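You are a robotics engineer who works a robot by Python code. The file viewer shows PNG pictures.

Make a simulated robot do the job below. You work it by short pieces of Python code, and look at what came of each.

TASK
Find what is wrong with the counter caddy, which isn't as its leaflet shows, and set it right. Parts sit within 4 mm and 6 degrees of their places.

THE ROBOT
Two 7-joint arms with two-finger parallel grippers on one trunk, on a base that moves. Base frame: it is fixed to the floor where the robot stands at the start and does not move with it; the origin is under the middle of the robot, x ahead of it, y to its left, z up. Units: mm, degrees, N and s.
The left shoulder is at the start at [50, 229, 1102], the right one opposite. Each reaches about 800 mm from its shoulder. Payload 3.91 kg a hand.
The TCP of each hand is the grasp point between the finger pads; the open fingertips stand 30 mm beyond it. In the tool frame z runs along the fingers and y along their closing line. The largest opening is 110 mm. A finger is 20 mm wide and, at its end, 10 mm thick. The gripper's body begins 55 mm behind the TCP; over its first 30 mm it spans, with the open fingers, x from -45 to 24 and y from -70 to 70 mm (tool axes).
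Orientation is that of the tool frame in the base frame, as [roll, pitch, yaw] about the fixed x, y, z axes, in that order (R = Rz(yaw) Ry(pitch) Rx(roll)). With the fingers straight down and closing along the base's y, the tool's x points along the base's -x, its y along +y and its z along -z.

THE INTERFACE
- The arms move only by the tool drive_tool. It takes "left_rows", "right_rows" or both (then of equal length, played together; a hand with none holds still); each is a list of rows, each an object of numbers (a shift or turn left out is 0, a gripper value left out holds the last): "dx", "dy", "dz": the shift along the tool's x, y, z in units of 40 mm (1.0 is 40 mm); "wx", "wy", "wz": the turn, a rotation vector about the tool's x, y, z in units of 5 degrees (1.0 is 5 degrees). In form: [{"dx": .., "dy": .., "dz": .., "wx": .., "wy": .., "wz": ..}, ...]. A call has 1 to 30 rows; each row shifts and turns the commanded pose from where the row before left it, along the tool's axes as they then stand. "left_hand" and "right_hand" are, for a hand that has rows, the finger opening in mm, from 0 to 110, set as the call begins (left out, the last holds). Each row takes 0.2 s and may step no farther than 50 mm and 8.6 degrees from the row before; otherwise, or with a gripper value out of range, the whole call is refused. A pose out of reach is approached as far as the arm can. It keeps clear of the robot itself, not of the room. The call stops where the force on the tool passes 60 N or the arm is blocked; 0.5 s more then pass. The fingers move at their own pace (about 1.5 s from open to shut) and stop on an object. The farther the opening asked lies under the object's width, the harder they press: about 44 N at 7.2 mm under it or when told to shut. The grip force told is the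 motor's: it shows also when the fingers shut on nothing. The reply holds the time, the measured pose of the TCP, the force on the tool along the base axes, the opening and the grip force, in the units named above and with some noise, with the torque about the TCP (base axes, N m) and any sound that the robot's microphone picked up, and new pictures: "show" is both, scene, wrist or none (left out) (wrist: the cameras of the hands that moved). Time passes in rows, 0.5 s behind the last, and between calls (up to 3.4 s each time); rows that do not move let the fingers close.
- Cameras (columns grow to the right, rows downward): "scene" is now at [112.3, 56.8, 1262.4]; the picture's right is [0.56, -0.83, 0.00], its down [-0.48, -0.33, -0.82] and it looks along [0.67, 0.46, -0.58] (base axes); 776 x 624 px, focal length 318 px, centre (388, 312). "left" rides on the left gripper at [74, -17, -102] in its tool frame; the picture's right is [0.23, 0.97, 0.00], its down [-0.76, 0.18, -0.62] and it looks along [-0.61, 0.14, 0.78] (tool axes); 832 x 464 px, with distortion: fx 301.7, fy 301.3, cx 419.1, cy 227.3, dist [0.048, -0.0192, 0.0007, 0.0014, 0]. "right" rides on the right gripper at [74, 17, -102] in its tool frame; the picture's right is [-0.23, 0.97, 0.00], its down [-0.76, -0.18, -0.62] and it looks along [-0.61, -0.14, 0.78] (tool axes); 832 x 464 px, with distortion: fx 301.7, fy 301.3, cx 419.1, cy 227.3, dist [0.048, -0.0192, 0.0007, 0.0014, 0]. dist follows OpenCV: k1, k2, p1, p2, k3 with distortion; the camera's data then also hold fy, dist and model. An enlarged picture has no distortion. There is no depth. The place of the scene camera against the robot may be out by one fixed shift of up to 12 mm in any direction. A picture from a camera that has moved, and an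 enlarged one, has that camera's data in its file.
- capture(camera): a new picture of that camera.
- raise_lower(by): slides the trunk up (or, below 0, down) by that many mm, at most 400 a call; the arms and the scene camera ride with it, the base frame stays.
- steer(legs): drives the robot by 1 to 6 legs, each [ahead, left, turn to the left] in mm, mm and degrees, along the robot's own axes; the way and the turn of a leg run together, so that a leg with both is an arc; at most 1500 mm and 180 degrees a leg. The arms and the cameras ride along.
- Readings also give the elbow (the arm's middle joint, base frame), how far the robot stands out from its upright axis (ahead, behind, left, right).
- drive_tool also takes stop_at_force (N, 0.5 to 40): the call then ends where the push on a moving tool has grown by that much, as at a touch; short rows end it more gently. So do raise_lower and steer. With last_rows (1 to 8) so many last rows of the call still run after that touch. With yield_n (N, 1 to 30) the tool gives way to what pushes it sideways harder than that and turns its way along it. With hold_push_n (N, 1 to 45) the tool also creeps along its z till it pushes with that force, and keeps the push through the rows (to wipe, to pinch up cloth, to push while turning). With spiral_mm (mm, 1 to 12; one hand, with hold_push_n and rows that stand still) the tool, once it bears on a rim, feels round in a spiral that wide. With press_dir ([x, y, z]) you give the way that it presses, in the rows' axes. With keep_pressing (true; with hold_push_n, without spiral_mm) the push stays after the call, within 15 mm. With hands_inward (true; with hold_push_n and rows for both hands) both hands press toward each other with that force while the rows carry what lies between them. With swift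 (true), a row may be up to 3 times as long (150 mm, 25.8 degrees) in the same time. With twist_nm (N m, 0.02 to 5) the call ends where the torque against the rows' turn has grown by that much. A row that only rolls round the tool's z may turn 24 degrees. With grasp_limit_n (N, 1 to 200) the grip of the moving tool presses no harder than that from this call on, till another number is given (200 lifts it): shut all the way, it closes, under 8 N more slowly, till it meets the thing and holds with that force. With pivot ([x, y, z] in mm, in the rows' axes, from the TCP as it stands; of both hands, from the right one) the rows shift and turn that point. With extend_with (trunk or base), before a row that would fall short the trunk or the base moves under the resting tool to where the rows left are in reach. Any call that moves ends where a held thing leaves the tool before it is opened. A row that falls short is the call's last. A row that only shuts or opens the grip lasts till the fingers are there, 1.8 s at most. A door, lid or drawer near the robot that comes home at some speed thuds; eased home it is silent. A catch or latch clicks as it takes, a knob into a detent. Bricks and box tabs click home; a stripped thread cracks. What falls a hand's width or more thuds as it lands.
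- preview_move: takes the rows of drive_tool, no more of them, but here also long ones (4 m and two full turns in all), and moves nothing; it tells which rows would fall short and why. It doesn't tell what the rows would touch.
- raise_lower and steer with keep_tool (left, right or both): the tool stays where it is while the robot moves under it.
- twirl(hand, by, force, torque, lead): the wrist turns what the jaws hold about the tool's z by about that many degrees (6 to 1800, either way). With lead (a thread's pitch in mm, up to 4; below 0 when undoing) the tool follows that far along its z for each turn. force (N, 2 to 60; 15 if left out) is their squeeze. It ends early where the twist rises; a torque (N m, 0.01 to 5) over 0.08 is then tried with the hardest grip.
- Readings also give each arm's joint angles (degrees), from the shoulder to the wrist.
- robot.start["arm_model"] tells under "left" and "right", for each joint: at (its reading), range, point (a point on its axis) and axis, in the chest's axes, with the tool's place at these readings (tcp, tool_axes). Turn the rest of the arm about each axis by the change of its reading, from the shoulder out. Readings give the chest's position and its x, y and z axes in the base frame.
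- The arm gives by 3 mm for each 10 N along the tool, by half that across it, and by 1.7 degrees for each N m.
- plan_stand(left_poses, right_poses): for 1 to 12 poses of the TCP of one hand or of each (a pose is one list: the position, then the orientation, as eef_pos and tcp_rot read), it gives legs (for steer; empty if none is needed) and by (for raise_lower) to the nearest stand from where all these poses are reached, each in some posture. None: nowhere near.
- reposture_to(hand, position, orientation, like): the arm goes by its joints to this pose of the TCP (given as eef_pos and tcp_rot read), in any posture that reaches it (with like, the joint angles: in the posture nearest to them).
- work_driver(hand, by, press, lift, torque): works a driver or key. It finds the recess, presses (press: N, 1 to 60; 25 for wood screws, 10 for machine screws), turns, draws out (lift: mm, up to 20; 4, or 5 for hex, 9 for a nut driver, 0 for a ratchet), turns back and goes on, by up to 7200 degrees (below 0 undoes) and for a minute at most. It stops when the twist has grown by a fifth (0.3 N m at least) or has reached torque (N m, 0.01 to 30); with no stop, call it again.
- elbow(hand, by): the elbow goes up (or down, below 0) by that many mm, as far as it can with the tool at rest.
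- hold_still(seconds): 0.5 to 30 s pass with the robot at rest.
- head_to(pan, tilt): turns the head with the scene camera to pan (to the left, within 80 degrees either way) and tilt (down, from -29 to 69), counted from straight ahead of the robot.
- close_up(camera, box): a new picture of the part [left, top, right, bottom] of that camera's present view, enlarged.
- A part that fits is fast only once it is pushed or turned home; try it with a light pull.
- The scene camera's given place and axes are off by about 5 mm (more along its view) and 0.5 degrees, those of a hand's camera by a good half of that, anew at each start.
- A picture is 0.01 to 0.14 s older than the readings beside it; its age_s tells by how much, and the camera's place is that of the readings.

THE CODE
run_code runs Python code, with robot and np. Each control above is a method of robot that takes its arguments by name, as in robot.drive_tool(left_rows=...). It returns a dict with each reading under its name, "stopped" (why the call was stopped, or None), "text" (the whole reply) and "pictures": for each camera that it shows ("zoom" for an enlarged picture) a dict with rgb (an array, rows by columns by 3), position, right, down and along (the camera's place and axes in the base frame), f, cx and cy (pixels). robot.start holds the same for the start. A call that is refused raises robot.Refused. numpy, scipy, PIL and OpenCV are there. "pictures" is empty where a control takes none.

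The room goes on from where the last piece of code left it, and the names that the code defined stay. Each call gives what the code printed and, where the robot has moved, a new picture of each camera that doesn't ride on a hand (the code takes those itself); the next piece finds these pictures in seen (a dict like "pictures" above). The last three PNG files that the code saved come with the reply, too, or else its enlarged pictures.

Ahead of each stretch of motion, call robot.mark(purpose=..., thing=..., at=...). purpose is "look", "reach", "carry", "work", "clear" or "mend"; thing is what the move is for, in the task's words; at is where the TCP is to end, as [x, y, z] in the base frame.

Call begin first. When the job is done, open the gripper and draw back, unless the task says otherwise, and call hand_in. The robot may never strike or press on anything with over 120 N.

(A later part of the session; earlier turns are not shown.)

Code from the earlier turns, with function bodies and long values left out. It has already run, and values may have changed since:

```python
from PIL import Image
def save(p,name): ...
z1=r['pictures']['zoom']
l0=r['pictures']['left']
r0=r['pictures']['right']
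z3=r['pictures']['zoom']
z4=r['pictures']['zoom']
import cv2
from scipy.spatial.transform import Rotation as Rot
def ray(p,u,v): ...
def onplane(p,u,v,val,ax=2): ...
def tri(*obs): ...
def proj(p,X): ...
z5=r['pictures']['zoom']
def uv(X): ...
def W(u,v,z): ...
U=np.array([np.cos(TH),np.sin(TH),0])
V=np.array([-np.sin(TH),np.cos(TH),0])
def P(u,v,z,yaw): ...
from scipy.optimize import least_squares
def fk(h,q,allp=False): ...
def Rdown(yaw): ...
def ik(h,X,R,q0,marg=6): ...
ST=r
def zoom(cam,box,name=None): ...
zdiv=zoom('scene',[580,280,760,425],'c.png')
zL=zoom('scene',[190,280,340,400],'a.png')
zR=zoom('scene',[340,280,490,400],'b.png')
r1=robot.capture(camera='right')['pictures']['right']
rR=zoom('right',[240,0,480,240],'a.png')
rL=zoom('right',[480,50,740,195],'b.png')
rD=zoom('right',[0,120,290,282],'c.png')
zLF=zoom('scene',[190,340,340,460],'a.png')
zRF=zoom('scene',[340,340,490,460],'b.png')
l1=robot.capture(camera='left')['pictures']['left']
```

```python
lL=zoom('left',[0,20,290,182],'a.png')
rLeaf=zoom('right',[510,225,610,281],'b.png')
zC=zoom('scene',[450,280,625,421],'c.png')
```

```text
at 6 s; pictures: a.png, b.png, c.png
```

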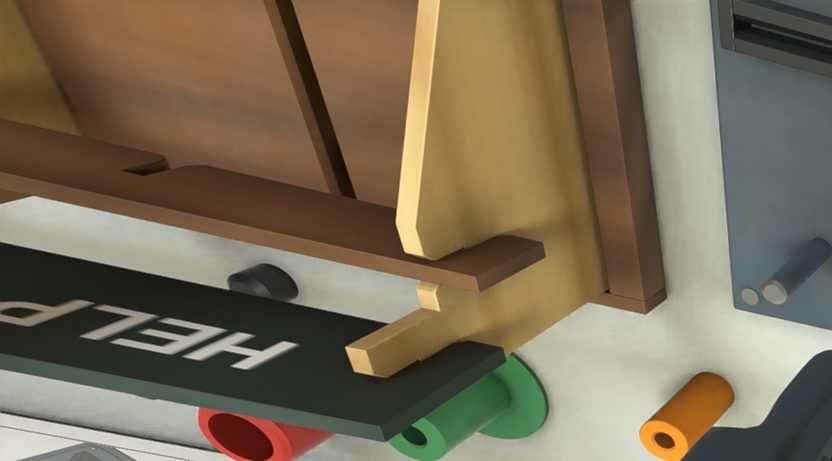

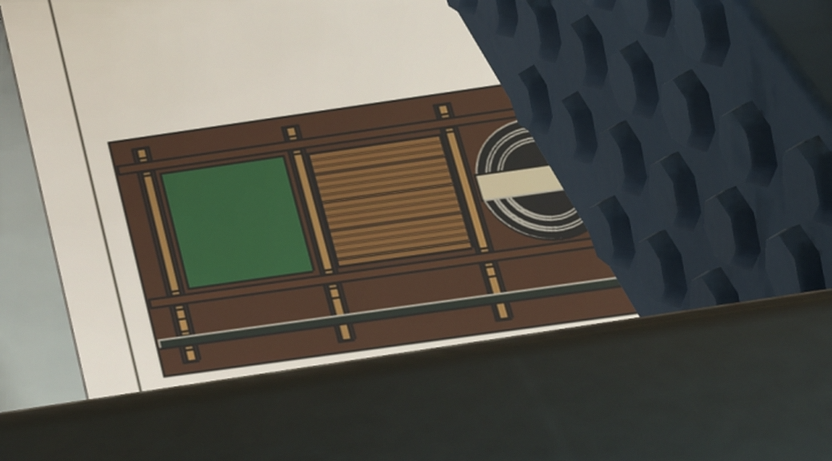

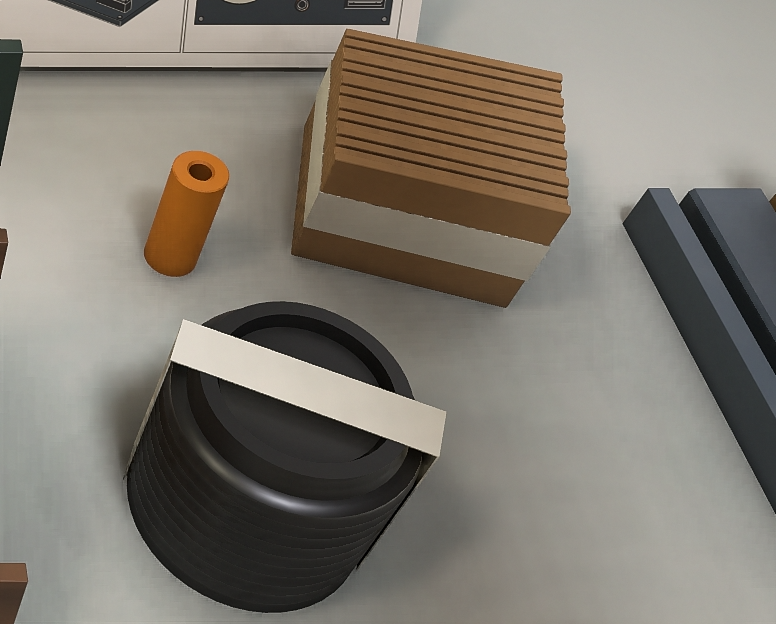

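```python
def corr(p,d):
    q=dict(p);Rm=np.array([p['right'],p['down'],p['along']]).T
    q['position']=np.array(p['position'])+Rm@d[:3]
    R2=Rm@Rot.from_rotvec(np.radians(d[3:6])).as_matrix()
    q['right'],q['down'],q['along']=R2.T
    return q
par0=dict(cu=710,cv=513,yaw=0,zt=750,t=7,sa=60,sL=165,st=950,sb=890,ra=30,rL=165,rt=880,rb=840,fa=-70,ft=835,fb=795,bL=170,bD=85,bt=772)
def cad(g,a,b,z):
    c,s=np.cos(np.radians(g['yaw'])),np.sin(np.radians(g['yaw']))
    return W(g['cu']+a*c-b*s,g['cv']+a*s+b*c,z)
S,Rr,L='scene','right','left'
mobs=[("sa-t/2,sL,st",[(S,zL,86,60),(Rr,rL,753,363),(L,lL,382,428)]),
("sa+t/2,sL,st",[(S,zL,93,45),(Rr,rL,745,383),(L,lL,386,441)]),
("sa-t/2,-sL,st",[(S,zR,594,63)]),("sa+t/2,-sL,st",[(S,zR,593,48)]),
("sa-t/2,-sL,sb",[(S,zR,564,217)]),("sa-t/2,sL,sb",[(L,lL,503,348)]),
("ra-t/2,rL,rt",[(S,zL,135,278),(Rr,rL,630,165),(L,lL,476,277)]),
("ra+t/2,rL,rt",[(S,zL,141,263),(Rr,rL,625,186),(L,lL,480,291)]),
("ra-t/2,rL,rb",[(L,lL,542,242)]),
("ra-t/2,-rL,rt",[(S,zR,577,285),(Rr,rR,297,335)]),("ra+t/2,-rL,rt",[(S,zR,576,269),(Rr,rR,301,346)]),
("ra-t/2,-rL,rb",[(S,zR,560,369)]),
("fa-t/2,-rL,ft",[(S,zRF,600,372),(Rr,rR,231,111),('left0',z4,76,202),('scene0',z1,580,424)]),("fa+t/2,-rL,ft",[(S,zRF,598,350),(Rr,rR,237,125)]),
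("fa-t/2,-rL,fb",[(S,zRF,580,435)]),
("fa-t/2,rL,ft",[(S,zLF,59,358),('left0',z4,750,195),('scene0',z1,49,311)]),("fa+t/2,rL,ft",[(S,zLF,67,337)]),
("-bD,bL,bt",[(S,zLF,125,516),('left0',z4,705,99),('scene0',z1,58,417)]),("-bD,bL,zt",[(S,zLF,157,545),('left0',z4,686,78),('scene0',z1,70,448)]),
("-bD,-bL,bt",[(S,zRF,582,529),(Rr,rR,257,52),('left0',z4,78,106),('scene0',z1,583,543)]),("-bD,-bL,zt",[(S,zRF,573,558),('left0',z4,80,85),('scene0',z1,581,577)]),
("bD,bL,bt",[(L,lL,645,313)]),("bD,bL,zt",[(L,lL,667,298)]),("bD,-bL,bt",[('scene0',z1,708,378)]),("bD,-bL,zt",[('scene0',z1,708,408)]),
]
fobs=dict(divrear=[(S,zdiv,289,77),(Rr,rD,321,437)],divfront=[(S,zdiv,511,437),(Rr,rD,42,158)],
rackFLb=[(S,zdiv,238,583),(Rr,rD,276,27),('scene0',z3,331,391),('right0',z5,643,149)],rackFLt=[(S,zdiv,277,555),(Rr,rD,228,43)],rackBLt=[(S,zdiv,72,183),(Rr,rD,501,336)],
slTFL=[(S,zC,334,158),(Rr,rD,697,320)],slTFR=[(S,zC,570,212),(Rr,rD,509,296)],slBFL=[(S,zC,292,254),(Rr,rD,744,241),('scene0',z3,203,245)],slBFR=[(S,zC,507,307),(Rr,rD,580,227),('scene0',z3,283,278)],slTBR=[(S,zC,562,73),(Rr,rD,562,413)],
bBL=[(S,zC,183,320),(Rr,rD,730,136),('scene0',z3,83,207)],bFL=[(S,zC,171,360),(Rr,rD,726,94),('scene0',z3,68,216)],bBR=[(S,zC,446,411),(Rr,rD,494,91),('scene0',z3,156,248)],bFR=[(S,zC,439,457),(Rr,rD,482,46),('scene0',z3,141,258)])
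def bundle(par0,mobs,fobs,verbose=True):
    keys=list(par0);fk_=list(fobs)
    groups=sorted({o[0] for _,ob in mobs for o in ob}|{o[0] for ob in fobs.values() for o in ob})
    cams=['scene','left','right']
    base=lambda g:[c for c in cams if g.startswith(c)][0]
    x0=np.r_[[par0[k] for k in keys],np.concatenate([tri(*[o[1:] for o in fobs[k]])[0] for k in fk_]) if fk_ else [],np.zeros(6*(3+len(groups)))]
    def unpack(x):
        g=dict(zip(keys,x));i=len(keys);F={k:x[i+3*j:i+3*j+3] for j,k in enumerate(fk_)};i+=3*len(fk_)
        C={c:x[i+6*j:i+6*j+6] for j,c in enumerate(cams)};i+=18
        G={c:x[i+6*j:i+6*j+6] for j,c in enumerate(groups)}
        return g,F,C,G
    def f(x):
        g,F,C,G=unpack(x);res=[];cache={}
        def add(X,ob):
            for c,p,u,v in ob:
                if id(p) not in cache: cache[id(p)]=corr(p,C[base(c)]+G[c])
                res.extend((proj(cache[id(p)],X)[0]-[u,v])/1.0)
        for e,ob in mobs: add(cad(g,*eval(e,{},g)),ob)
        for k in fk_: add(F[k],fobs[k])
        for c in cams: res.extend(C[c]/([6,6,7,.4,.4,.4] if c=='scene' else [2,2,2.5,.25,.25,.25]))
        for c in groups: res.extend(G[c]/([3,3,3,.3,.3,.3] if c.endswith('0') else [.5,.5,.5,.08,.08,.08]))
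        return np.array(res)
    s=least_squares(f,x0,loss='soft_l1')
    g,F,C,G=unpack(s.x)
    if verbose:
        sd=np.sqrt(np.diag(np.linalg.pinv(s.jac.T@s.jac)))
        print({k:(round(float(v),2),round(float(e),2)) for (k,v),e in zip(g.items(),sd)})
        for k in F: print(k,uv(F[k]))
        with np.printoptions(precision=2): print(C);print(G)
        print('rms',np.sqrt(np.mean(s.fun**2)),np.abs(s.fun).max(),np.abs(s.fun).argmax())
    return g,F,C,G
g,F,C,G=bundle(par0,mobs,fobs)
```

```text
{'cu': (695.29, 2.24), 'cv': (512.78, 2.25), 'yaw': (-0.9, 0.21), 'zt': (763.18, 2.7), 't': (5.43, 0.15), 'sa': (61.2, 0.58), 'sL': (168.12, 0.77), 'st': (943.24, 2.18), 'sb': (881.79, 2.36), 'ra': (32.94, 0.45), 'rL': (168.04, 0.75), 'rt': (886.23, 2.3), 'rb': (846.83, 2.44), 'fa': (-62.16, 0.49), 'ft': (846.37, 2.41), 'fb': (806.81, 2.62), 'bL': (169.83, 0.78), 'bD': (82.19, 0.47), 'bt': (785.13, 2.64)}
divrear [824.7  -4.2 853.1]
divfront [673.4  -3.1 838. ]
rackFLb [659.   49.6 760.5]
rackFLt [657.3  51.8 786.5]
rackBLt [828.8  46.4 784.3]
slTFL [817.  192.9 819.3]
slTFR [785.2 113.6 822.2]
slBFL [813.2 194.3 761.1]
slBFR [786.1 112.4 759.8]
slTBR [858.9  87.8 823.5]
bBL [722.7 278.8 843. ]
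bFL [707.  286.1 842.2]
bBR [686.3 202.  843. ]
bFR [670.3 209.3 842. ]
{'scene': array([-3.76,  1.38, -1.55,  0.1 , -0.31,  0.64]), 'left': array([-1.07, -0.68, -1.4 ,  0.09,  0.19,  0.32]), 'right': array([ 1.75,  0.89,  1.19, -0.13,  0.11, -0.25])}
{'left': array([-0.03, -0.03, -0.04,  0.01,  0.02,  0.01]), 'left0': array([-0.91, -0.44, -0.23,  0.05, -0.  ,  0.17]), 'right': array([ 0.07,  0.07,  0.05, -0.02,  0.01, -0.02]), 'right0': array([ 0.45, -0.55, -0.2 ,  0.05,  0.05, -0.02]), 'scene': array([ 0.02,  0.01,  0.06,  0.01, -0.02,  0.  ]), 'scene0': array([-2.01,  0.03, -3.8 , -0.03,  0.16,  0.15])}
rms 0.8631291814160656 6.591043343534466 84
at 6 s; pictures: none, as the robot has not moved
```

```python
def cc(p,c): return corr(p,C[c])
zF=zoom('scene',[235,120,455,300],'a.png')
zF2=zoom('scene',[350,190,480,295],'b.png')
for nm,(u,v) in dict(rear=(289,77),rearbot=(190,196),rp1=(371,85),rp2=(381,100),rp3=(378,113),rslot1=(351,142),rslot2=(360,155),p1=(388,127),p2=(401,126),p3=(419,146),f1=(455,371),f2=(467,386),f3=(464,400),fs1=(433,424),fs2=(446,442),f4=(477,419),f5=(493,419),f6=(504,436),fb=(392,516)).items():
    o,d=ray(cc(zdiv,'scene'),u,v);o=uv(o);d=uv(d);print(nm,o+d*(0-o[1])/d[1])
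print(ST['text'])
```

```text
rear [820.7  -0.  857.2]
rearbot [820.3   0.  785.2]
rp1 [792.6   0.  881.5]
rp2 [785.7   0.  880.8]
rp3 [783.1  -0.  876.7]
rslot1 [783.1   0.  861.1]
rslot2 [777.    0.  860.7]
p1 [776.6  -0.  876.3]
p2 [773.3   0.  880.4]
p3 [763.4   0.  880.9]
f1 [698.2   0.  839.2]
f2 [692.1   0.  839.5]
f3 [689.3   0.  835.4]
fs1 [689.2   0.  819.7]
fs2 [682.2   0.  819.9]
f4 [682.1   0.  835.1]
f5 [679.2   0.  840. ]
f6 [673.2   0.  839.6]
fb [673.3   0.  783.2]
time: 6.0
left_eef_pos: [405.5, 1046.3, 1080.8]
left_tcp_rot: [180.0, 0.1, -165.5]
left_contact_force: [0.1, 0.0, -0.3]
left_ft_torque: [0.0, -0.01, 0.0]
left_width: 110.0
left_gripper_force: 0.0
left_joint angles: [21.1, 108.3, -4.5, 102.6, 110.9, -102.7, 10.8]
left_elbow: [118.5, 1007.2, 1196.5]
right_eef_pos: [540.8, 624.7, 1046.1]
right_tcp_rot: [-180.0, 0.0, -165.6]
right_contact_force: [0.7, -1.9, 0.2]
right_ft_torque: [0.0, 0.0, 0.0]
right_width: 109.9
right_gripper_force: 0.1
right_joint angles: [126.7, 6.9, -102.7, 98.5, -54.4, 78.9, -96.2]
right_elbow: [566.0, 329.1, 1283.5]
trunk travel left (down, up): [-322.0, 181.0]
robot x, y, heading: [213.6, 495.3, 14.3]
stands out: [394.0, 295.0, 586.0, 300.0]
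chest position: [213.6, 493.0, 1101.3]
chest axes: [[0.9685, 0.2489, 0.0], [-0.2489, 0.9685, 0.0], [0.0, 0.0, 1.0]]
head pan, tilt: [0.0, 47.9]
at 6 s; pictures: a.png, b.png
```

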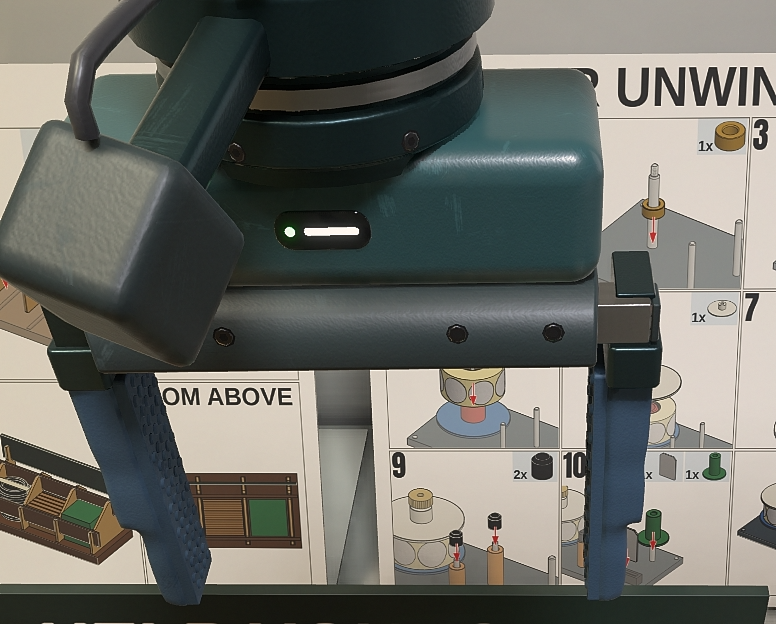

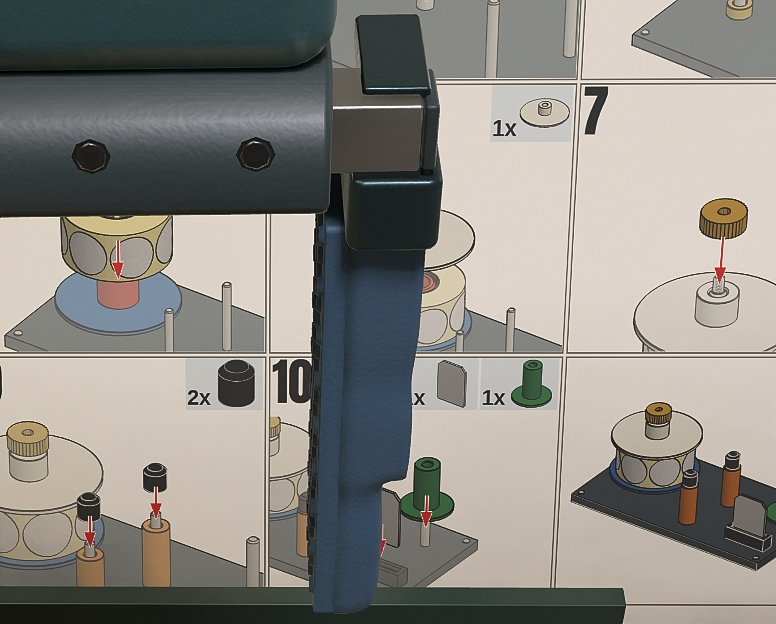

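```python
from scipy.spatial.transform import Slerp
def Rw(yaw,tilt=0,roll=0):
    # yaw in counter frame; tilt: fingers lean toward +u ; roll about u
    R=Rdown(14.2+yaw)
    return Rot.from_rotvec(U*np.radians(roll)).as_matrix()@Rot.from_rotvec(-V*np.radians(tilt)).as_matrix()@R
def pose(h,st=None):
    st=st or ST
    return np.array(st[h+'_eef_pos'],float),Rot.from_euler('xyz',st[h+'_tcp_rot'],degrees=True).as_matrix()
def path(start,wps,step=40,astep=7,rad=40,n=None,ease=True):
    Ps=[start[0]]+[w[0] for w in wps];Rs=Rot.from_matrix([start[1]]+[w[1] for w in wps])
    seg=[max(np.linalg.norm(Ps[i+1]-Ps[i])/step,np.degrees((Rs[i].inv()*Rs[i+1]).magnitude())/astep,1e-3) for i in range(len(wps))]
    T=np.r_[0,np.cumsum(seg)];sl=Slerp(T,Rs);Ps=np.array(Ps)
    lin=lambda t:np.array([np.interp(t,T,Ps[:,k]) for k in range(3)])
    def at(t):
        for i in range(1,len(T)-1):
            b=min(rad/step,seg[i-1]/2,seg[i]/2)
            if abs(t-T[i])<b:
                s=(t-T[i]+b)/(2*b)
                r0=(Rs[i].inv()*sl(T[i]-b)).as_rotvec();r1=(Rs[i].inv()*sl(T[i]+b)).as_rotvec()
                return (1-s)**2*lin(T[i]-b)+2*s*(1-s)*Ps[i]+s*s*lin(T[i]+b),(Rs[i]*Rot.from_rotvec((1-s)**2*r0+s*s*r1)).as_matrix()
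        return lin(t),sl(min(t,T[-1])).as_matrix()
    if n is None: n=int(np.ceil(T[-1]+(2 if ease else 0)-1e-6))
    n=max(n,1)
    w=np.ones(n)
    if ease and n>=4: w[0]=w[-1]=.35;w[1]=w[-2]=.7
    ts=np.cumsum(w)/w.sum()*T[-1]
    return [at(t) for t in ts]
def torows(start,ps):
    rows=[];p,R=start
    for q,Q in ps:
        d=R.T@(q-p)/40;w=np.degrees(Rot.from_matrix(R.T@Q).as_rotvec())/5
        rows.append(dict(zip(('dx','dy','dz','wx','wy','wz'),[float(a) for a in np.r_[d,w]])));p,R=q,Q
    return rows
def rows(h,wps,start=None,**k):
    s=start or pose(h);return torows(s,path(s,wps,**k))
def rep(h,st=None):
    st=st or ST
    p,R=pose(h,st);x=uv(R[:,0]);z=uv(R[:,2])
    with np.printoptions(precision=2):
        print(h,'t',st['time'],'pos',uv(p).round(1),'yaw %.2f'%np.degrees(np.arctan2(-x[1],-x[0])),'lean(u,v)',np.degrees(np.arcsin(z[:2])),'F',uv(np.array(st[h+'_contact_force'])).round(1),'T',uv(np.array(st[h+'_ft_torque'])),'w',st[h+'_width'],'g',st[h+'_gripper_force'],'stop',st['stopped'])
    known=('time','left_','right_','trunk','robot x','stands','chest','head')
    for l in st['text'].split('\n'):
        if not l.startswith(known) or (l.startswith(h) and ('mean' in l or 'joint' in l)): print('   ',l)
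def drive(**k):
    global ST
    ST=robot.drive_tool(**k)
    for h in ('left','right'):
        if h+'_rows' in k: rep(h)
    return ST
def go(h,wps,hand=None,pk={},still=0,**k):
    kw={h+'_rows':rows(h,wps,**pk)+[{}]*still}
    if hand is not None: kw[h+'_hand']=hand
    return drive(**kw,**k)
def mark(p,t,X): robot.mark(purpose=p,thing=t,at=[float(a) for a in X])
tgt=(cad(g,g['sa'],0,1000),Rw(-90+g['yaw']))
rw=rows('right',[tgt]);print(len(rw));print(robot.preview_move(right_rows=rw)['text'])
rw2=rw+rows('right',[(W(743,-48,960),Rw(-181))],start=tgt,n=8)+[{'dz':3}]+[{'dy':2.2}]
print(robot.preview_move(right_rows=rw2)['text'])
lw=rows('left',[(W(633,800,1000),Rw(-91))]);print(robot.preview_move(left_rows=lw)['text'])
```

```text
16
every row is in reach
every row is in reach
every row is in reach
at 6 s; pictures: scene
```

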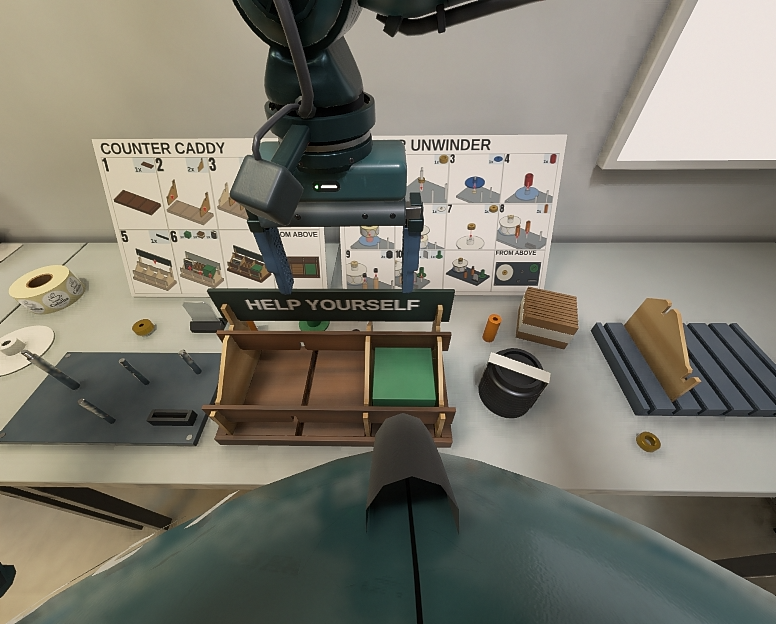

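```python
ST1=ST
rF110=zoom('right',[270,100,630,300]); lF110=zoom('left',[210,100,570,300])
zRack=zoom('scene',[636,310,776,422])
mark('reach','sign of the counter caddy',cad(g,g['sa'],0,948))
go('right',[tgt],hand=30,pk=dict(astep=7.5))
ST2=ST
r2=robot.capture(camera='right')['pictures']['right']; save(r2,'a.png')
r2z=zoom('right',[280,90,580,257],'b.png')
```

```text
right t 9.4 pos [ 758.3  511.1 1000.5] yaw -90.80 lean(u,v) [-0.1  0.1] F [ 0.3 -0.1 -0.4] T [-0.03 -0.01 -0.01] w 29.9 g 0.0 stop None
    right_joint angles: [127.7, -7.6, -121.6, 77.7, -42.0, 70.0, -23.9]
    right joints allow a turn about the tool's z of: [110.0, -160.0]
at 9 s; pictures: scene, a.png, b.png
```

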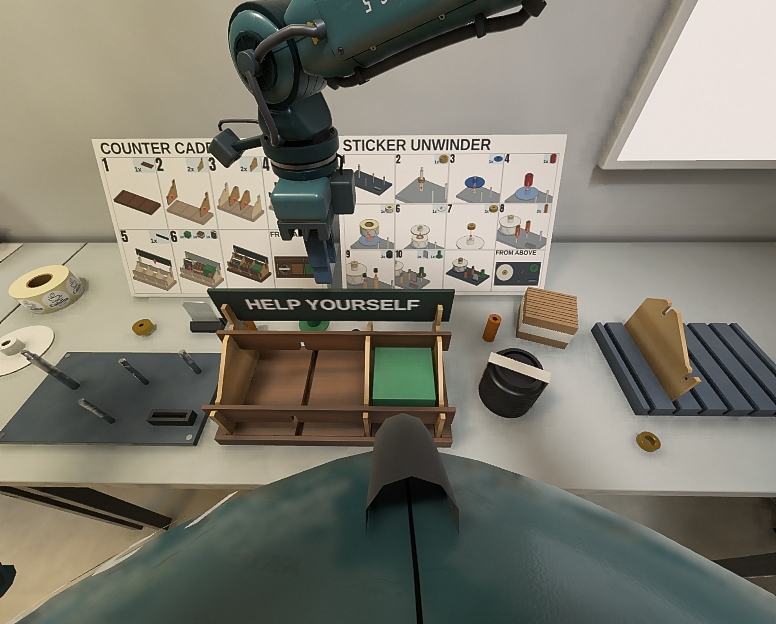

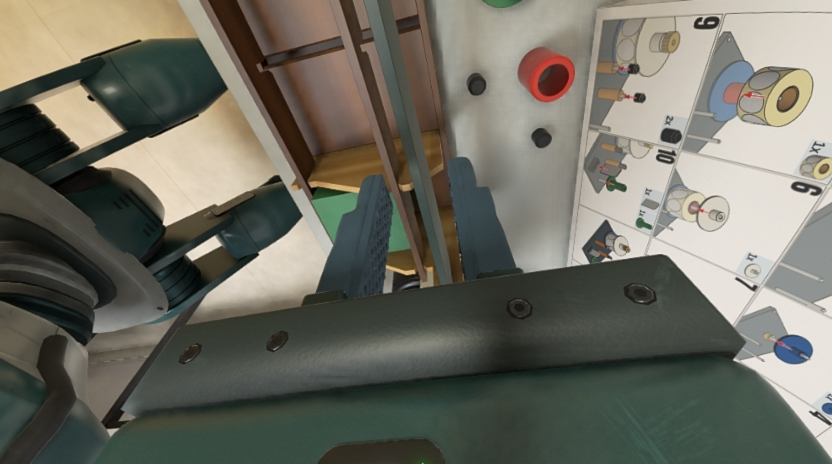

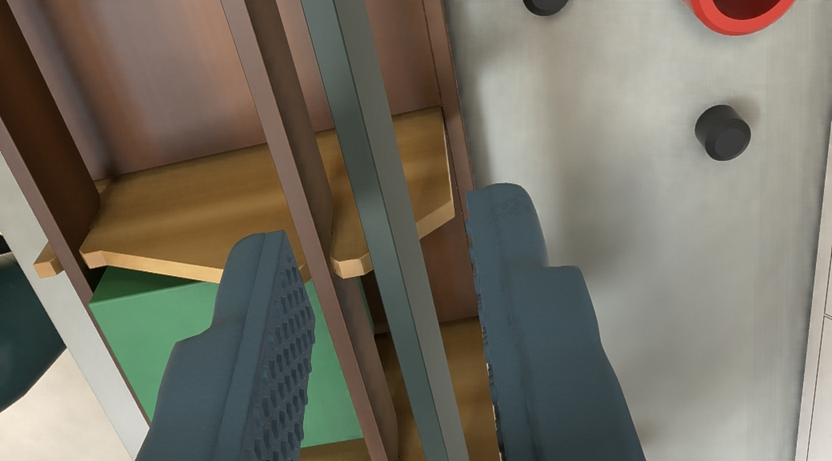

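```python
def totool(p,h,st):
    X,R=pose(h,st);q=dict(p)
    q['position']=R.T@(np.array(p['position'])-X)
    for k in ('right','down','along'): q[k]=R.T@np.array(p[k])
    return q
rr=robot.close_up(camera='right',box=[280,90,580,257]);print(rr['text'][:900])
t2=totool(r2z,'right',ST2)
with np.printoptions(precision=4): print({k:t2[k] for k in ('position','right','down','along')}); t1=totool(rF110,'right',ST1);print({k:t1[k] for k in ('position','right','down','along')})
for px in [(285,231),(467,192)]: print(onplane(t2,*px,30))
for px in [(176,342),(579,266)]: print(onplane(t2,*px,0))
def box_edges(a0,a1,b0,b1,z0,z1):
    c=[(a,b,z) for a in (a0,a1) for b in (b0,b1) for z in (z0,z1)]
    return [(c[i],c[j]) for i in range(8) for j in range(i) if bin(i^j).count('1')==1]
def caddy_edges(g,parts='srfb'):
    t=g['t']/2;E=[]
    if 's' in parts: E+=box_edges(g['sa']-t,g['sa']+t,-g['sL'],g['sL'],g['sb'],g['st'])
    if 'r' in parts: E+=box_edges(g['ra']-t,g['ra']+t,-g['rL'],g['rL'],g['rb'],g['rt'])
    if 'f' in parts: E+=box_edges(g['fa']-t,g['fa']+t,-g['rL'],g['rL'],g['fb'],g['ft'])
    if 'b' in parts: E+=box_edges(-g['bD'],g['bD'],-g['bL'],g['bL'],g['zt'],g['bt'])
    return [(cad(g,*a),cad(g,*b)) for a,b in E]
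def overlay(p,E,name,col=(255,255,0)):
    im=np.ascontiguousarray(p['rgb']).copy()
    for a,b in E:
        X=a+np.linspace(0,1,40)[:,None]*(b-a)
        d=X-p['position'];ok=(d@p['along'])/np.linalg.norm(d,axis=1)>0.5
        if ok.sum()<2: continue
        cv2.polylines(im,[(proj(p,X[ok])*16).astype(np.int32)],False,col,1,cv2.LINE_AA,4)
    Image.fromarray(im).save(name)
overlay(cc(r2z,'right'),caddy_edges(g),'a.png'); save(rF110,'b.png')
r2y=zoom('right',[230,0,480,140],'c.png')
```

```text
2.78 times; it has an f, cx and cy of its own
{'position': array([  72.5222,   16.3348, -103.1022]), 'right': array([-0.2262,  0.9741,  0.0028]), 'down': array([-0.7613, -0.175 , -0.6244]), 'along': array([-0.6077, -0.1434,  0.7811])}
{'position': array([  73.3623,   16.2552, -103.2   ]), 'right': array([-0.2269,  0.974 , -0.0018]), 'down': array([-0.7611, -0.1784, -0.6237]), 'along': array([-0.6076, -0.1401,  0.7817])}
[  5.8 -18.3  30. ]
[ 6.  14.6 30. ]
[  6.4 -32.4   0. ]
[ 6.1 28.6 -0. ]
at 9 s; pictures: a.png, b.png, c.png
```

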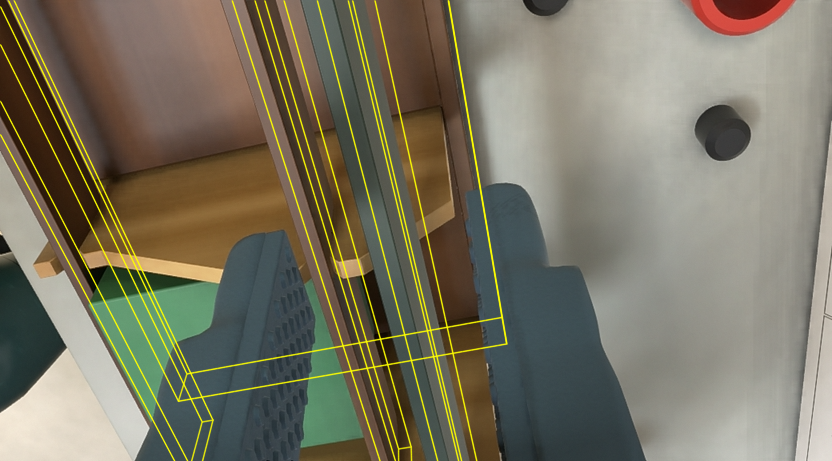

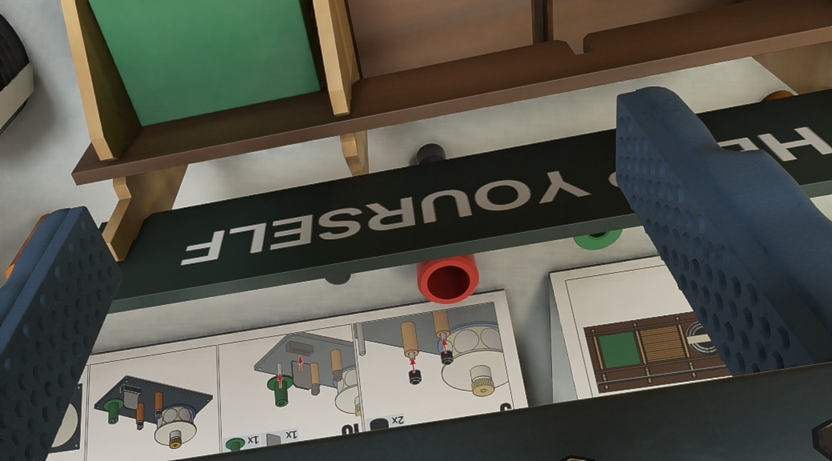

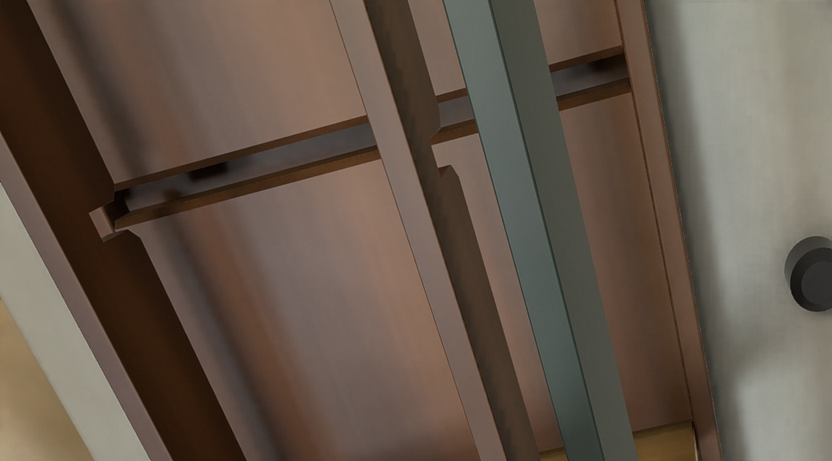

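```python
from scipy.ndimage import map_coordinates,gaussian_filter1d
def snap(p,a,b,w=4):
    im=p['rgb'].astype(float);a=np.array(a,float);b=np.array(b,float)
    d=(b-a)/np.linalg.norm(b-a);n=np.array([-d[1],d[0]]);ts=np.linspace(0,1,60);best=(-1,0,0)
    offs=np.arange(-w-2,w+2.01,.25)
    Pp=a+ts[:,None,None]*(b-a)+offs[None,:,None]*n
    I=np.stack([map_coordinates(im[...,c],[Pp[...,1],Pp[...,0]],order=1,mode='nearest') for c in range(3)],-1)
    Gm=np.linalg.norm(gaussian_filter1d(I,3,axis=1,order=1),axis=2)**.7
    for o0 in np.arange(-w,w+.01,.25):
        for o1 in np.arange(-w,w+.01,.25):
            s=map_coordinates(Gm,[np.arange(60),(o0+ts*(o1-o0)-offs[0])/.25],order=1).sum()
            if s>best[0]: best=(s,o0,o1)
    return a+best[1]*n,b+best[2]*n
def LN(c,p,a,b,w=4):
    a,b=snap(p,a,b,w);return [(c,p,*a),(c,p,*b)]
MOUNT={}
def mean_mount(lst):
    q={k:np.mean([t[k] for t in lst],0) for k in ('position','right','down','along')};return q
MOUNT['right']=mean_mount([totool(r0,'right',robot.start),totool(r1,'right',ST1),totool(r2,'right',ST2)])
MOUNT['left']=mean_mount([totool(l0,'left',robot.start),totool(l1,'left',ST1)])
print(MOUNT['right']['position'],MOUNT['left']['position'],r2['position'],r2z['position'],r2y['position'])
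def intool(p,h): q=dict(p);q.update(MOUNT[h]);return q
lobs=[("(sa-t/2,0,st),(0,1,0)",LN('right2',r2y,(445,10),(545,450))),("(sa+t/2,0,st),(0,1,0)",LN('right2',r2y,(491,10),(601,450))),("(sa+t/2,0,sb),(0,1,0)",LN('right2',r2y,(535,10),(632,422))),
("(ra-t/2,0,rt),(0,1,0)",LN('right2',r2y,(332,10),(476,450))),("(ra+t/2,0,rt),(0,1,0)",LN('right2',r2y,(364,10),(506,450))),("(ra+t/2,0,rb),(0,1,0)",LN('right2',r2y,(459,190),(530,450))),
("(fa-t/2,0,ft),(0,1,0)",LN('right2',r2y,(6,193),(157,450))),("(fa+t/2,0,ft),(0,1,0)",LN('right2',r2y,(6,140),(182,450))),("(fa+t/2,0,fb),(0,1,0)",LN('right2',r2y,(33,10),(241,450))),
("(bD,0,bt),(0,1,0)",LN('right2',r2y,(644,10),(717,450)))]
for e,o in lobs: print(e,[np.round(x[2:],1) for x in o])
# finger marks: (camera, picture, expr in tool frame, u, v)
tobs=[('right',r2z,"fx,-15-fy,fz",285,231),('right',r2z,"fx,15+fy,fz",467,192),('right',rF110,"fx,-55-fy,fz",85,206),('right',rF110,"fx,55+fy,fz",616,95)]
def bundle2(par0,mobs,fobs,lobs,tobs,pri={},verbose=True):
    keys=list(par0);fk_=list(fobs)
    groups=sorted({o[0] for _,ob in mobs+lobs for o in ob}|{o[0] for ob in fobs.values() for o in ob})
    cams=['scene','left','right']
    base=lambda g:[c for c in cams if g.startswith(c)][0]
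    x0=np.r_[[par0[k] for k in keys],np.concatenate([tri(*[o[1:] for o in fobs[k]])[0] for k in fk_]) if fk_ else [],np.zeros(6*(3+len(groups)))]
    comp={e:compile(e,'e','eval') for e in [m[0] for m in mobs+lobs]+[t[2] for t in tobs]}
    def unpack(x):
        g=dict(zip(keys,x));i=len(keys);F={k:x[i+3*j:i+3*j+3] for j,k in enumerate(fk_)};i+=3*len(fk_)
        C={c:x[i+6*j:i+6*j+6] for j,c in enumerate(cams)};i+=18
        G={c:x[i+6*j:i+6*j+6] for j,c in enumerate(groups)}
        return g,F,C,G
    names=[]
    def f(x,nm=False):
        g,F,C,G=unpack(x);res=[];cache={}
        def cam(c,p):
            if id(p) not in cache: cache[id(p)]=corr(p,C[base(c)]+G[c])
            return cache[id(p)]
        def add(X,ob,e):
            for c,p,u,v in ob:
                res.extend((proj(cam(c,p),X)[0]-[u,v])/1.0)
                if nm: names.extend([(e,c)]*2)
        for e,ob in mobs: add(cad(g,*eval(comp[e],{},g)),ob,e)
        for k in fk_: add(F[k],fobs[k],k)
        for e,ob in lobs:
            a,d=eval(comp[e],{},g);A=cad(g,*a);D=cad(g,*(np.array(a)+d))-A
            for c,p,u,v in ob:
                o,r=ray(cam(c,p),u,v);n=np.cross(A-o,D);res.append(r@n/np.linalg.norm(n)*p['f'])
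                if nm: names.append((e,c))
        for c,p,e,u,v in tobs:
            res.extend(proj(corr(intool(p,c),C[c]),np.array(eval(comp[e],{},g)))[0]-[u,v])
            if nm: names.extend([(e,c)]*2)
        for k,(m,s) in pri.items(): res.append((g[k]-m)/s)
        for c in cams: res.extend(C[c]/([6,6,7,.4,.4,.4] if c=='scene' else [2,2,2.5,.25,.25,.25]))
        for c in groups: res.extend(G[c]/([3,3,3,.3,.3,.3] if c[len(base(c)):]=='0' else [.5,.5,.5,.08,.08,.08]))
        return np.array(res)
    s=least_squares(f,x0,loss='soft_l1',x_scale='jac',max_nfev=40)
    g,F,C,G=unpack(s.x)
    if verbose:
        sd=np.sqrt(np.diag(np.linalg.pinv(s.jac.T@s.jac)))
        print({k:(round(float(v),2),round(float(e),2)) for (k,v),e in zip(g.items(),sd)})
        print({k:uv(F[k]) for k in F})
        with np.printoptions(precision=2): print(C);print(G)
        r=f(s.x,True);print('rms',np.sqrt(np.mean(r**2)),[(names[i],round(r[i],1)) for i in range(len(names)) if abs(r[i])>2.5])
    return g,F,C,G
par=dict(g,fx=7,fy=1.5,fz=29);pri=dict(fx=(8,1.5),fy=(1.3,1),fz=(29.5,1))
g,F,C,G=bundle2(par,mobs,fobs,lobs,tobs,pri)
print(uv(cad(g,g['sa'],0,g['st'])))
overlay(cc(r2z,'right'),caddy_edges(g),'a.png')
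```

```text
[  73.1   16.1 -102.7] [  72.6  -17.8 -102.9] [ 609.1  755.7 1103.7] [ 609.1  755.7 1103.7] [ 609.1  755.7 1103.7]
(sa-t/2,0,st),(0,1,0) [array([447. ,   9.6]), array([548.9, 449.1])]
(sa+t/2,0,st),(0,1,0) [array([490. ,  10.2]), array([600. , 450.2])]
(sa+t/2,0,sb),(0,1,0) [array([535.5,   9.9]), array([629.3, 422.6])]
(ra-t/2,0,rt),(0,1,0) [array([331.5,  10.2]), array([476., 450.])]
(ra+t/2,0,rt),(0,1,0) [array([365.4,   9.5]), array([503.1, 450.9])]
(ra+t/2,0,rb),(0,1,0) [array([462.9, 188.9]), array([533.9, 448.9])]
(fa-t/2,0,ft),(0,1,0) [array([  4.9, 193.6]), array([153.6, 452. ])]
(fa+t/2,0,ft),(0,1,0) [array([  3.2, 141.6]), array([178.5, 452. ])]
(fa+t/2,0,fb),(0,1,0) [array([31.4, 10.7]), array([241.2, 449.9])]
(bD,0,bt),(0,1,0) [array([641.3,  10.5]), array([718.2, 449.8])]
{'cu': (692.68, 0.7), 'cv': (512.82, 0.75), 'yaw': (-1.06, 0.14), 'zt': (763.0, 1.86), 't': (5.54, 0.12), 'sa': (61.26, 0.37), 'sL': (167.77, 0.64), 'st': (942.77, 1.38), 'sb': (881.38, 1.55), 'ra': (33.04, 0.27), 'rL': (167.72, 0.63), 'rt': (885.88, 1.48), 'rb': (846.58, 1.63), 'fa': (-61.81, 0.33), 'ft': (846.02, 1.58), 'fb': (806.53, 1.71), 'bL': (169.55, 0.66), 'bD': (81.88, 0.36), 'bt': (784.92, 1.8), 'fx': (7.78, 0.91), 'fy': (1.21, 0.24), 'fz': (29.17, 0.97)}
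{'divrear': array([820.7,  -3.6, 852.7]), 'divfront': array([669.7,  -2.1, 837.6]), 'rackFLb': array([655.4,  50.6, 760.3]), 'rackFLt': array([653.7,  52.8, 786.3]), 'rackBLt': array([825. ,  47. , 783.9]), 'slTFL': array([813.6, 193.1, 818.9]), 'slTFR': array([781.6, 114.1, 821.8]), 'slBFL': array([809.7, 194.6, 760.8]), 'slBFR': array([782.4, 113. , 759.6]), 'slTBR': array([855.1,  88.2, 823. ]), 'bBL': array([719.7, 279.1, 842.6]), 'bFL': array([704. , 286.5, 841.8]), 'bBR': array([683.1, 202.6, 842.6]), 'bFR': array([667.2, 209.9, 841.6])}
{'scene': array([-4.61,  3.43, -2.15,  0.08, -0.21,  0.75]), 'left': array([-1.13, -1.62, -1.67,  0.18,  0.13,  0.45]), 'right': array([ 1.64, -1.26,  0.55, -0.1 ,  0.01, -0.15])}
{'left': array([-0.05, -0.05, -0.05,  0.01,  0.01,  0.01]), 'left0': array([-0.3 , -1.  , -0.27,  0.05,  0.03,  0.16]), 'right': array([ 0.04,  0.02,  0.  , -0.  ,  0.01, -0.01]), 'right0': array([ 0.92, -1.08, -0.4 ,  0.09,  0.1 , -0.04]), 'right2': array([ 0.12, -0.01, -0.03, -0.02, -0.01, -0.04]), 'scene': array([ 0.04,  0.03,  0.05,  0.  , -0.02,  0.01]), 'scene0': array([-3.55, -0.39, -3.48, -0.02,  0.13,  0.14])}
rms 1.3968554836565872 [(('fa-t/2,-rL,ft', 'scene0'), np.float64(-3.6)), (('fa-t/2,-rL,ft', 'scene0'), np.float64(4.1)), (('-bD,-bL,bt', 'scene0'), np.float64(-6.7)), (('slTFL', 'right'), np.float64(-4.5)), (('(sa-t/2,0,st),(0,1,0)', 'right2'), np.float64(-15.2)), (('(fa-t/2,0,ft),(0,1,0)', 'right2'), np.float64(5.0)), (('(fa+t/2,0,ft),(0,1,0)', 'right2'), np.float64(7.7))]
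[753.9 511.7 942.8]
at 9 s; pictures: a.png
```

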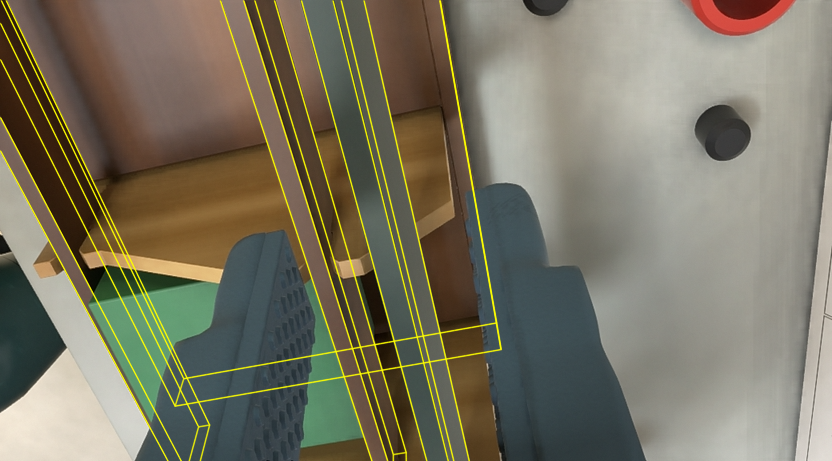

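```python
def snap(p,a,b,w=4):
    im=p['rgb'].astype(float);a=np.array(a,float);b=np.array(b,float)
    d=(b-a)/np.linalg.norm(b-a);n=np.array([-d[1],d[0]]);ts=np.linspace(0,1,60)
    offs=np.arange(-w-3,w+3.01,.25)
    Pp=a+ts[:,None,None]*(b-a)+offs[None,:,None]*n
    I=np.stack([map_coordinates(im[...,c],[Pp[...,1],Pp[...,0]],order=1,mode='nearest') for c in range(3)],-1)
    Gm=np.linalg.norm(gaussian_filter1d(I,3,axis=1,order=1),axis=2)**.7
    o=np.arange(-w,w+.01,.25);O0,O1=np.meshgrid(o,o,indexing='ij')
    idx=np.rint((O0[...,None]+ts*(O1-O0)[...,None]-offs[0])/.25).astype(int)
    Sx=Gm[np.arange(60),idx].sum(-1);i,j=np.unravel_index(Sx.argmax(),Sx.shape)
    return a+o[i]*n,b+o[j]*n
lobs[0]=(lobs[0][0],LN('right2',r2y,(447,10),(564,450)))
lobs[6]=(lobs[6][0],LN('right2',r2y,(6,193),(146,450),8));lobs[7]=(lobs[7][0],LN('right2',r2y,(3,141),(168,450),8))
g,F,C,G=bundle2(g,mobs,fobs,lobs,tobs,pri)
signP=(cad(g,g['sa'],0,948),Rw(-90+g['yaw']));print(uv(signP[0]))
go('right',[signP],pk=dict(step=20))
r3z=zoom('right',[280,0,580,260],'a.png')
overlay(cc(r3z,'right'),caddy_edges(g),'b.png')
```

```text
{'cu': (692.54, 0.7), 'cv': (512.73, 0.75), 'yaw': (-1.06, 0.14), 'zt': (763.11, 1.85), 't': (5.62, 0.1), 'sa': (61.28, 0.36), 'sL': (167.7, 0.64), 'st': (942.82, 1.37), 'sb': (881.46, 1.54), 'ra': (33.11, 0.26), 'rL': (167.67, 0.62), 'rt': (885.9, 1.47), 'rb': (846.62, 1.62), 'fa': (-61.8, 0.33), 'ft': (846.2, 1.55), 'fb': (806.63, 1.71), 'bL': (169.53, 0.66), 'bD': (81.89, 0.36), 'bt': (785.04, 1.79), 'fx': (7.74, 0.91), 'fy': (1.21, 0.24), 'fz': (29.19, 0.96)}
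{'divrear': array([820.6,  -3.7, 852.7]), 'divfront': array([669.5,  -2. , 837.8]), 'rackFLb': array([655.1,  50.6, 760.5]), 'rackFLt': array([653.5,  52.8, 786.5]), 'rackBLt': array([824.8,  46.9, 783.9]), 'slTFL': array([813.5, 193.1, 818.8]), 'slTFR': array([781.4, 114.1, 821.8]), 'slBFL': array([809.4, 194.6, 760.9]), 'slBFR': array([782.1, 113. , 759.7]), 'slTBR': array([855. ,  88.1, 823. ]), 'bBL': array([719.6, 279.1, 842.6]), 'bFL': array([703.8, 286.5, 841.9]), 'bBR': array([683. , 202.5, 842.7]), 'bFR': array([667. , 209.9, 841.7])}
{'scene': array([-4.65,  3.12, -2.16,  0.03, -0.2 ,  0.75]), 'left': array([-1.11, -1.64, -1.82,  0.17,  0.12,  0.47]), 'right': array([ 1.74, -1.08,  0.65, -0.04, -0.02, -0.17])}
{'left': array([-0.05, -0.05, -0.05,  0.01,  0.01,  0.01]), 'left0': array([-0.26, -1.01, -0.3 ,  0.06,  0.03,  0.15]), 'right': array([ 0.04,  0.07, -0.04, -0.01,  0.01, -0.  ]), 'right0': array([ 1.03, -0.86, -0.45,  0.07,  0.11, -0.03]), 'right2': array([ 0.11, -0.05,  0.03, -0.  , -0.02, -0.05]), 'scene': array([ 0.04,  0.03,  0.05,  0.  , -0.02,  0.  ]), 'scene0': array([-3.55, -0.33, -3.59,  0.  ,  0.12,  0.14])}
rms 0.8601880818363242 [(('fa-t/2,-rL,ft', 'scene0'), np.float64(-3.6)), (('fa-t/2,-rL,ft', 'scene0'), np.float64(4.1)), (('-bD,-bL,bt', 'scene0'), np.float64(-6.7)), (('slTFL', 'right'), np.float64(-4.4))]
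[753.8 511.6 948. ]
right t 10.8 pos [752.8 511.1 949.8] yaw -91.10 lean(u,v) [-0.3   0.01] F [-0.4 -0.3 -0.4] T [-0.    0.02  0.02] w 29.9 g 0.0 stop None
    right_joint angles: [123.7, -9.0, -124.4, 80.9, -45.2, 63.4, -20.7]
    right joints allow a turn about the tool's z of: [90.0, -160.0]
at 11 s; pictures: scene, a.png, b.png
```

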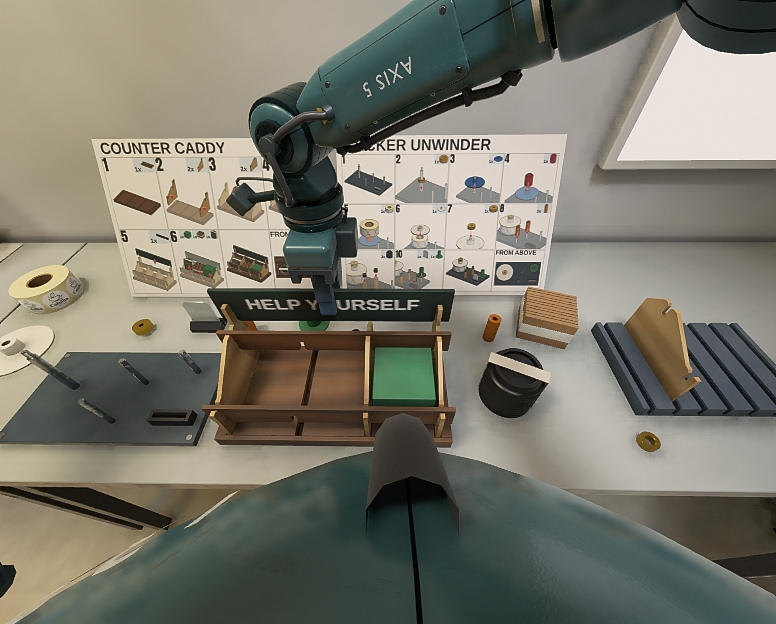

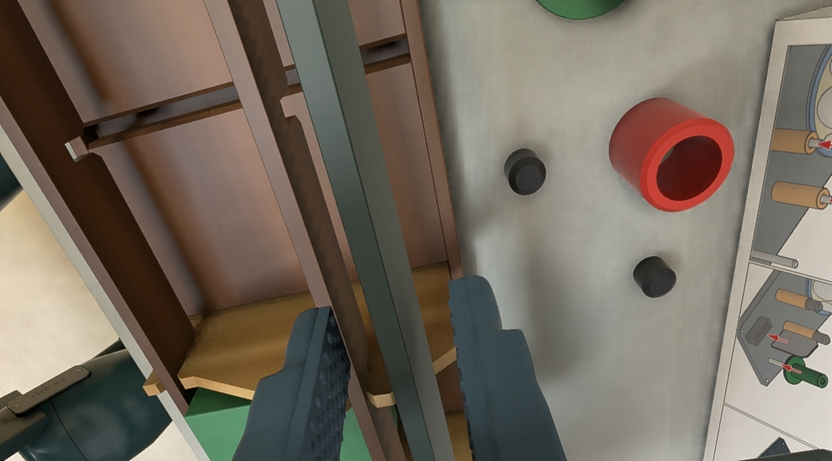

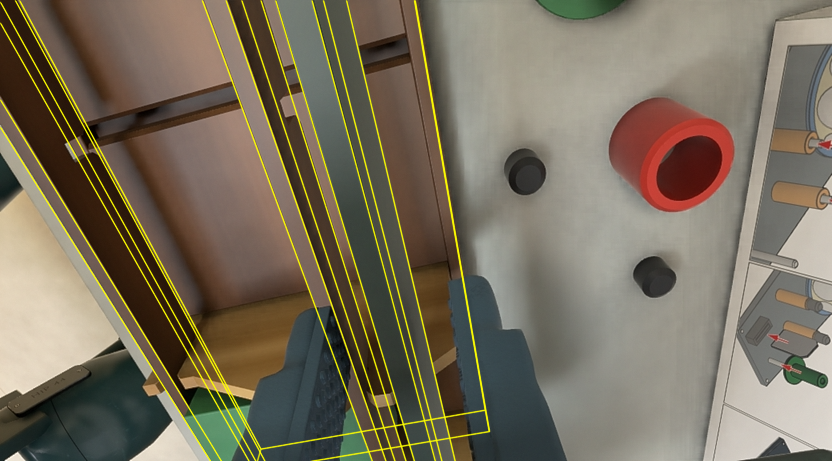

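```python
def campose(h,p=None):
    p=p or robot.capture(camera=h)['pictures'][h]
    M=MOUNT[h];A=np.array([p['right'],p['down'],p['along']]).T;B=np.array([M['right'],M['down'],M['along']]).T
    R=Rot.from_matrix(A@B.T).as_matrix();return np.array(p['position'])-R@M['position'],R
def show(pR):
    p,R=pR;x=uv(R[:,0]);z=uv(R[:,2])
    return '%s yaw %.2f lean %.2f %.2f'%(uv(p).round(1),np.degrees(np.arctan2(-x[1],-x[0])),*np.degrees(np.arcsin(z[:2])))
print(show(campose('right',r2)),show(campose('right',r3z)),show(campose('right')))
cp=campose('right');e=uv(signP[0]-(cp[0]+pose('right')[0])/2);print(e)
def shift(h,du=0,dv=0,dz=0,n=1,rot=(0,0,0)):
    R=pose(h)[1];d=R.T@W(du,dv,dz)/40/n;w=R.T@W(*rot)/5/n
    return [dict(zip(('dx','dy','dz','wx','wy','wz'),[float(a) for a in np.r_[d,w]]))]*n
drive(right_rows=shift('right',e[0],e[1],-1)+[{}]*4,right_hand=0)
print(ST['text'])
print(show(campose('right')))
r4z=zoom('right',[280,0,580,260],'a.png');z4c=zoom('scene',[190,250,470,460],'b.png')
```

```text
[ 758.4  510.5 1001. ] yaw -90.80 lean -0.20 0.11 [753.  512.3 948.4] yaw -91.28 lean -0.09 0.02 [753.  512.3 948.4] yaw -91.28 lean -0.09 0.02
[ 0.9 -0.1 -1.1]
right t 11.8 pos [752.  511.7 947.2] yaw -91.20 lean(u,v) [0.2 0.1] F [1.4 0.4 0.8] T [ 0.01 -0.02  0.01] w 5.1 g 44.3 stop None
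    right_mean force: [0.52, 0.31, 0.42]
    right_joint angles: [123.9, -9.0, -124.6, 81.4, -45.6, 62.8, -20.3]
    right joints allow a turn about the tool's z of: [90.0, -160.0]
time: 11.8
left_eef_pos: [405.5, 1046.3, 1080.7]
left_tcp_rot: [180.0, 0.1, -165.5]
left_contact_force: [0.5, 0.1, 0.6]
left_mean force: [0.3, -0.13, 0.12]
left_ft_torque: [-0.04, 0.01, 0.03]
left_width: 110.0
left_gripper_force: 0.0
left_joint angles: [21.1, 108.3, -4.4, 102.6, 111.0, -102.7, 10.8]
left_elbow: [118.5, 1007.2, 1196.5]
right_eef_pos: [603.5, 680.5, 947.2]
right_tcp_rot: [179.8, -0.1, 103.0]
right_contact_force: [1.3, 0.7, 0.8]
right_mean force: [0.52, 0.31, 0.42]
right_ft_torque: [0.02, -0.02, 0.01]
right_width: 5.1
right_gripper_force: 44.3
right_joint angles: [123.9, -9.0, -124.6, 81.4, -45.6, 62.8, -20.3]
right_elbow: [554.9, 411.6, 1264.9]
right joints allow a turn about the tool's z of: [90.0, -160.0]
trunk travel left (down, up): [-322.0, 181.0]
robot x, y, heading: [213.6, 495.3, 14.3]
stands out: [480.0, 295.0, 586.0, 295.0]
chest position: [213.7, 493.0, 1101.0]
chest axes: [[0.9685, 0.2489, -0.0001], [-0.2489, 0.9685, 0.0], [0.0001, 0.0, 1.0]]
head pan, tilt: [0.0, 47.9]
[753.7 510.8 947.8] yaw -91.18 lean 0.39 0.05
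at 12 s; pictures: scene, a.png, b.png
```

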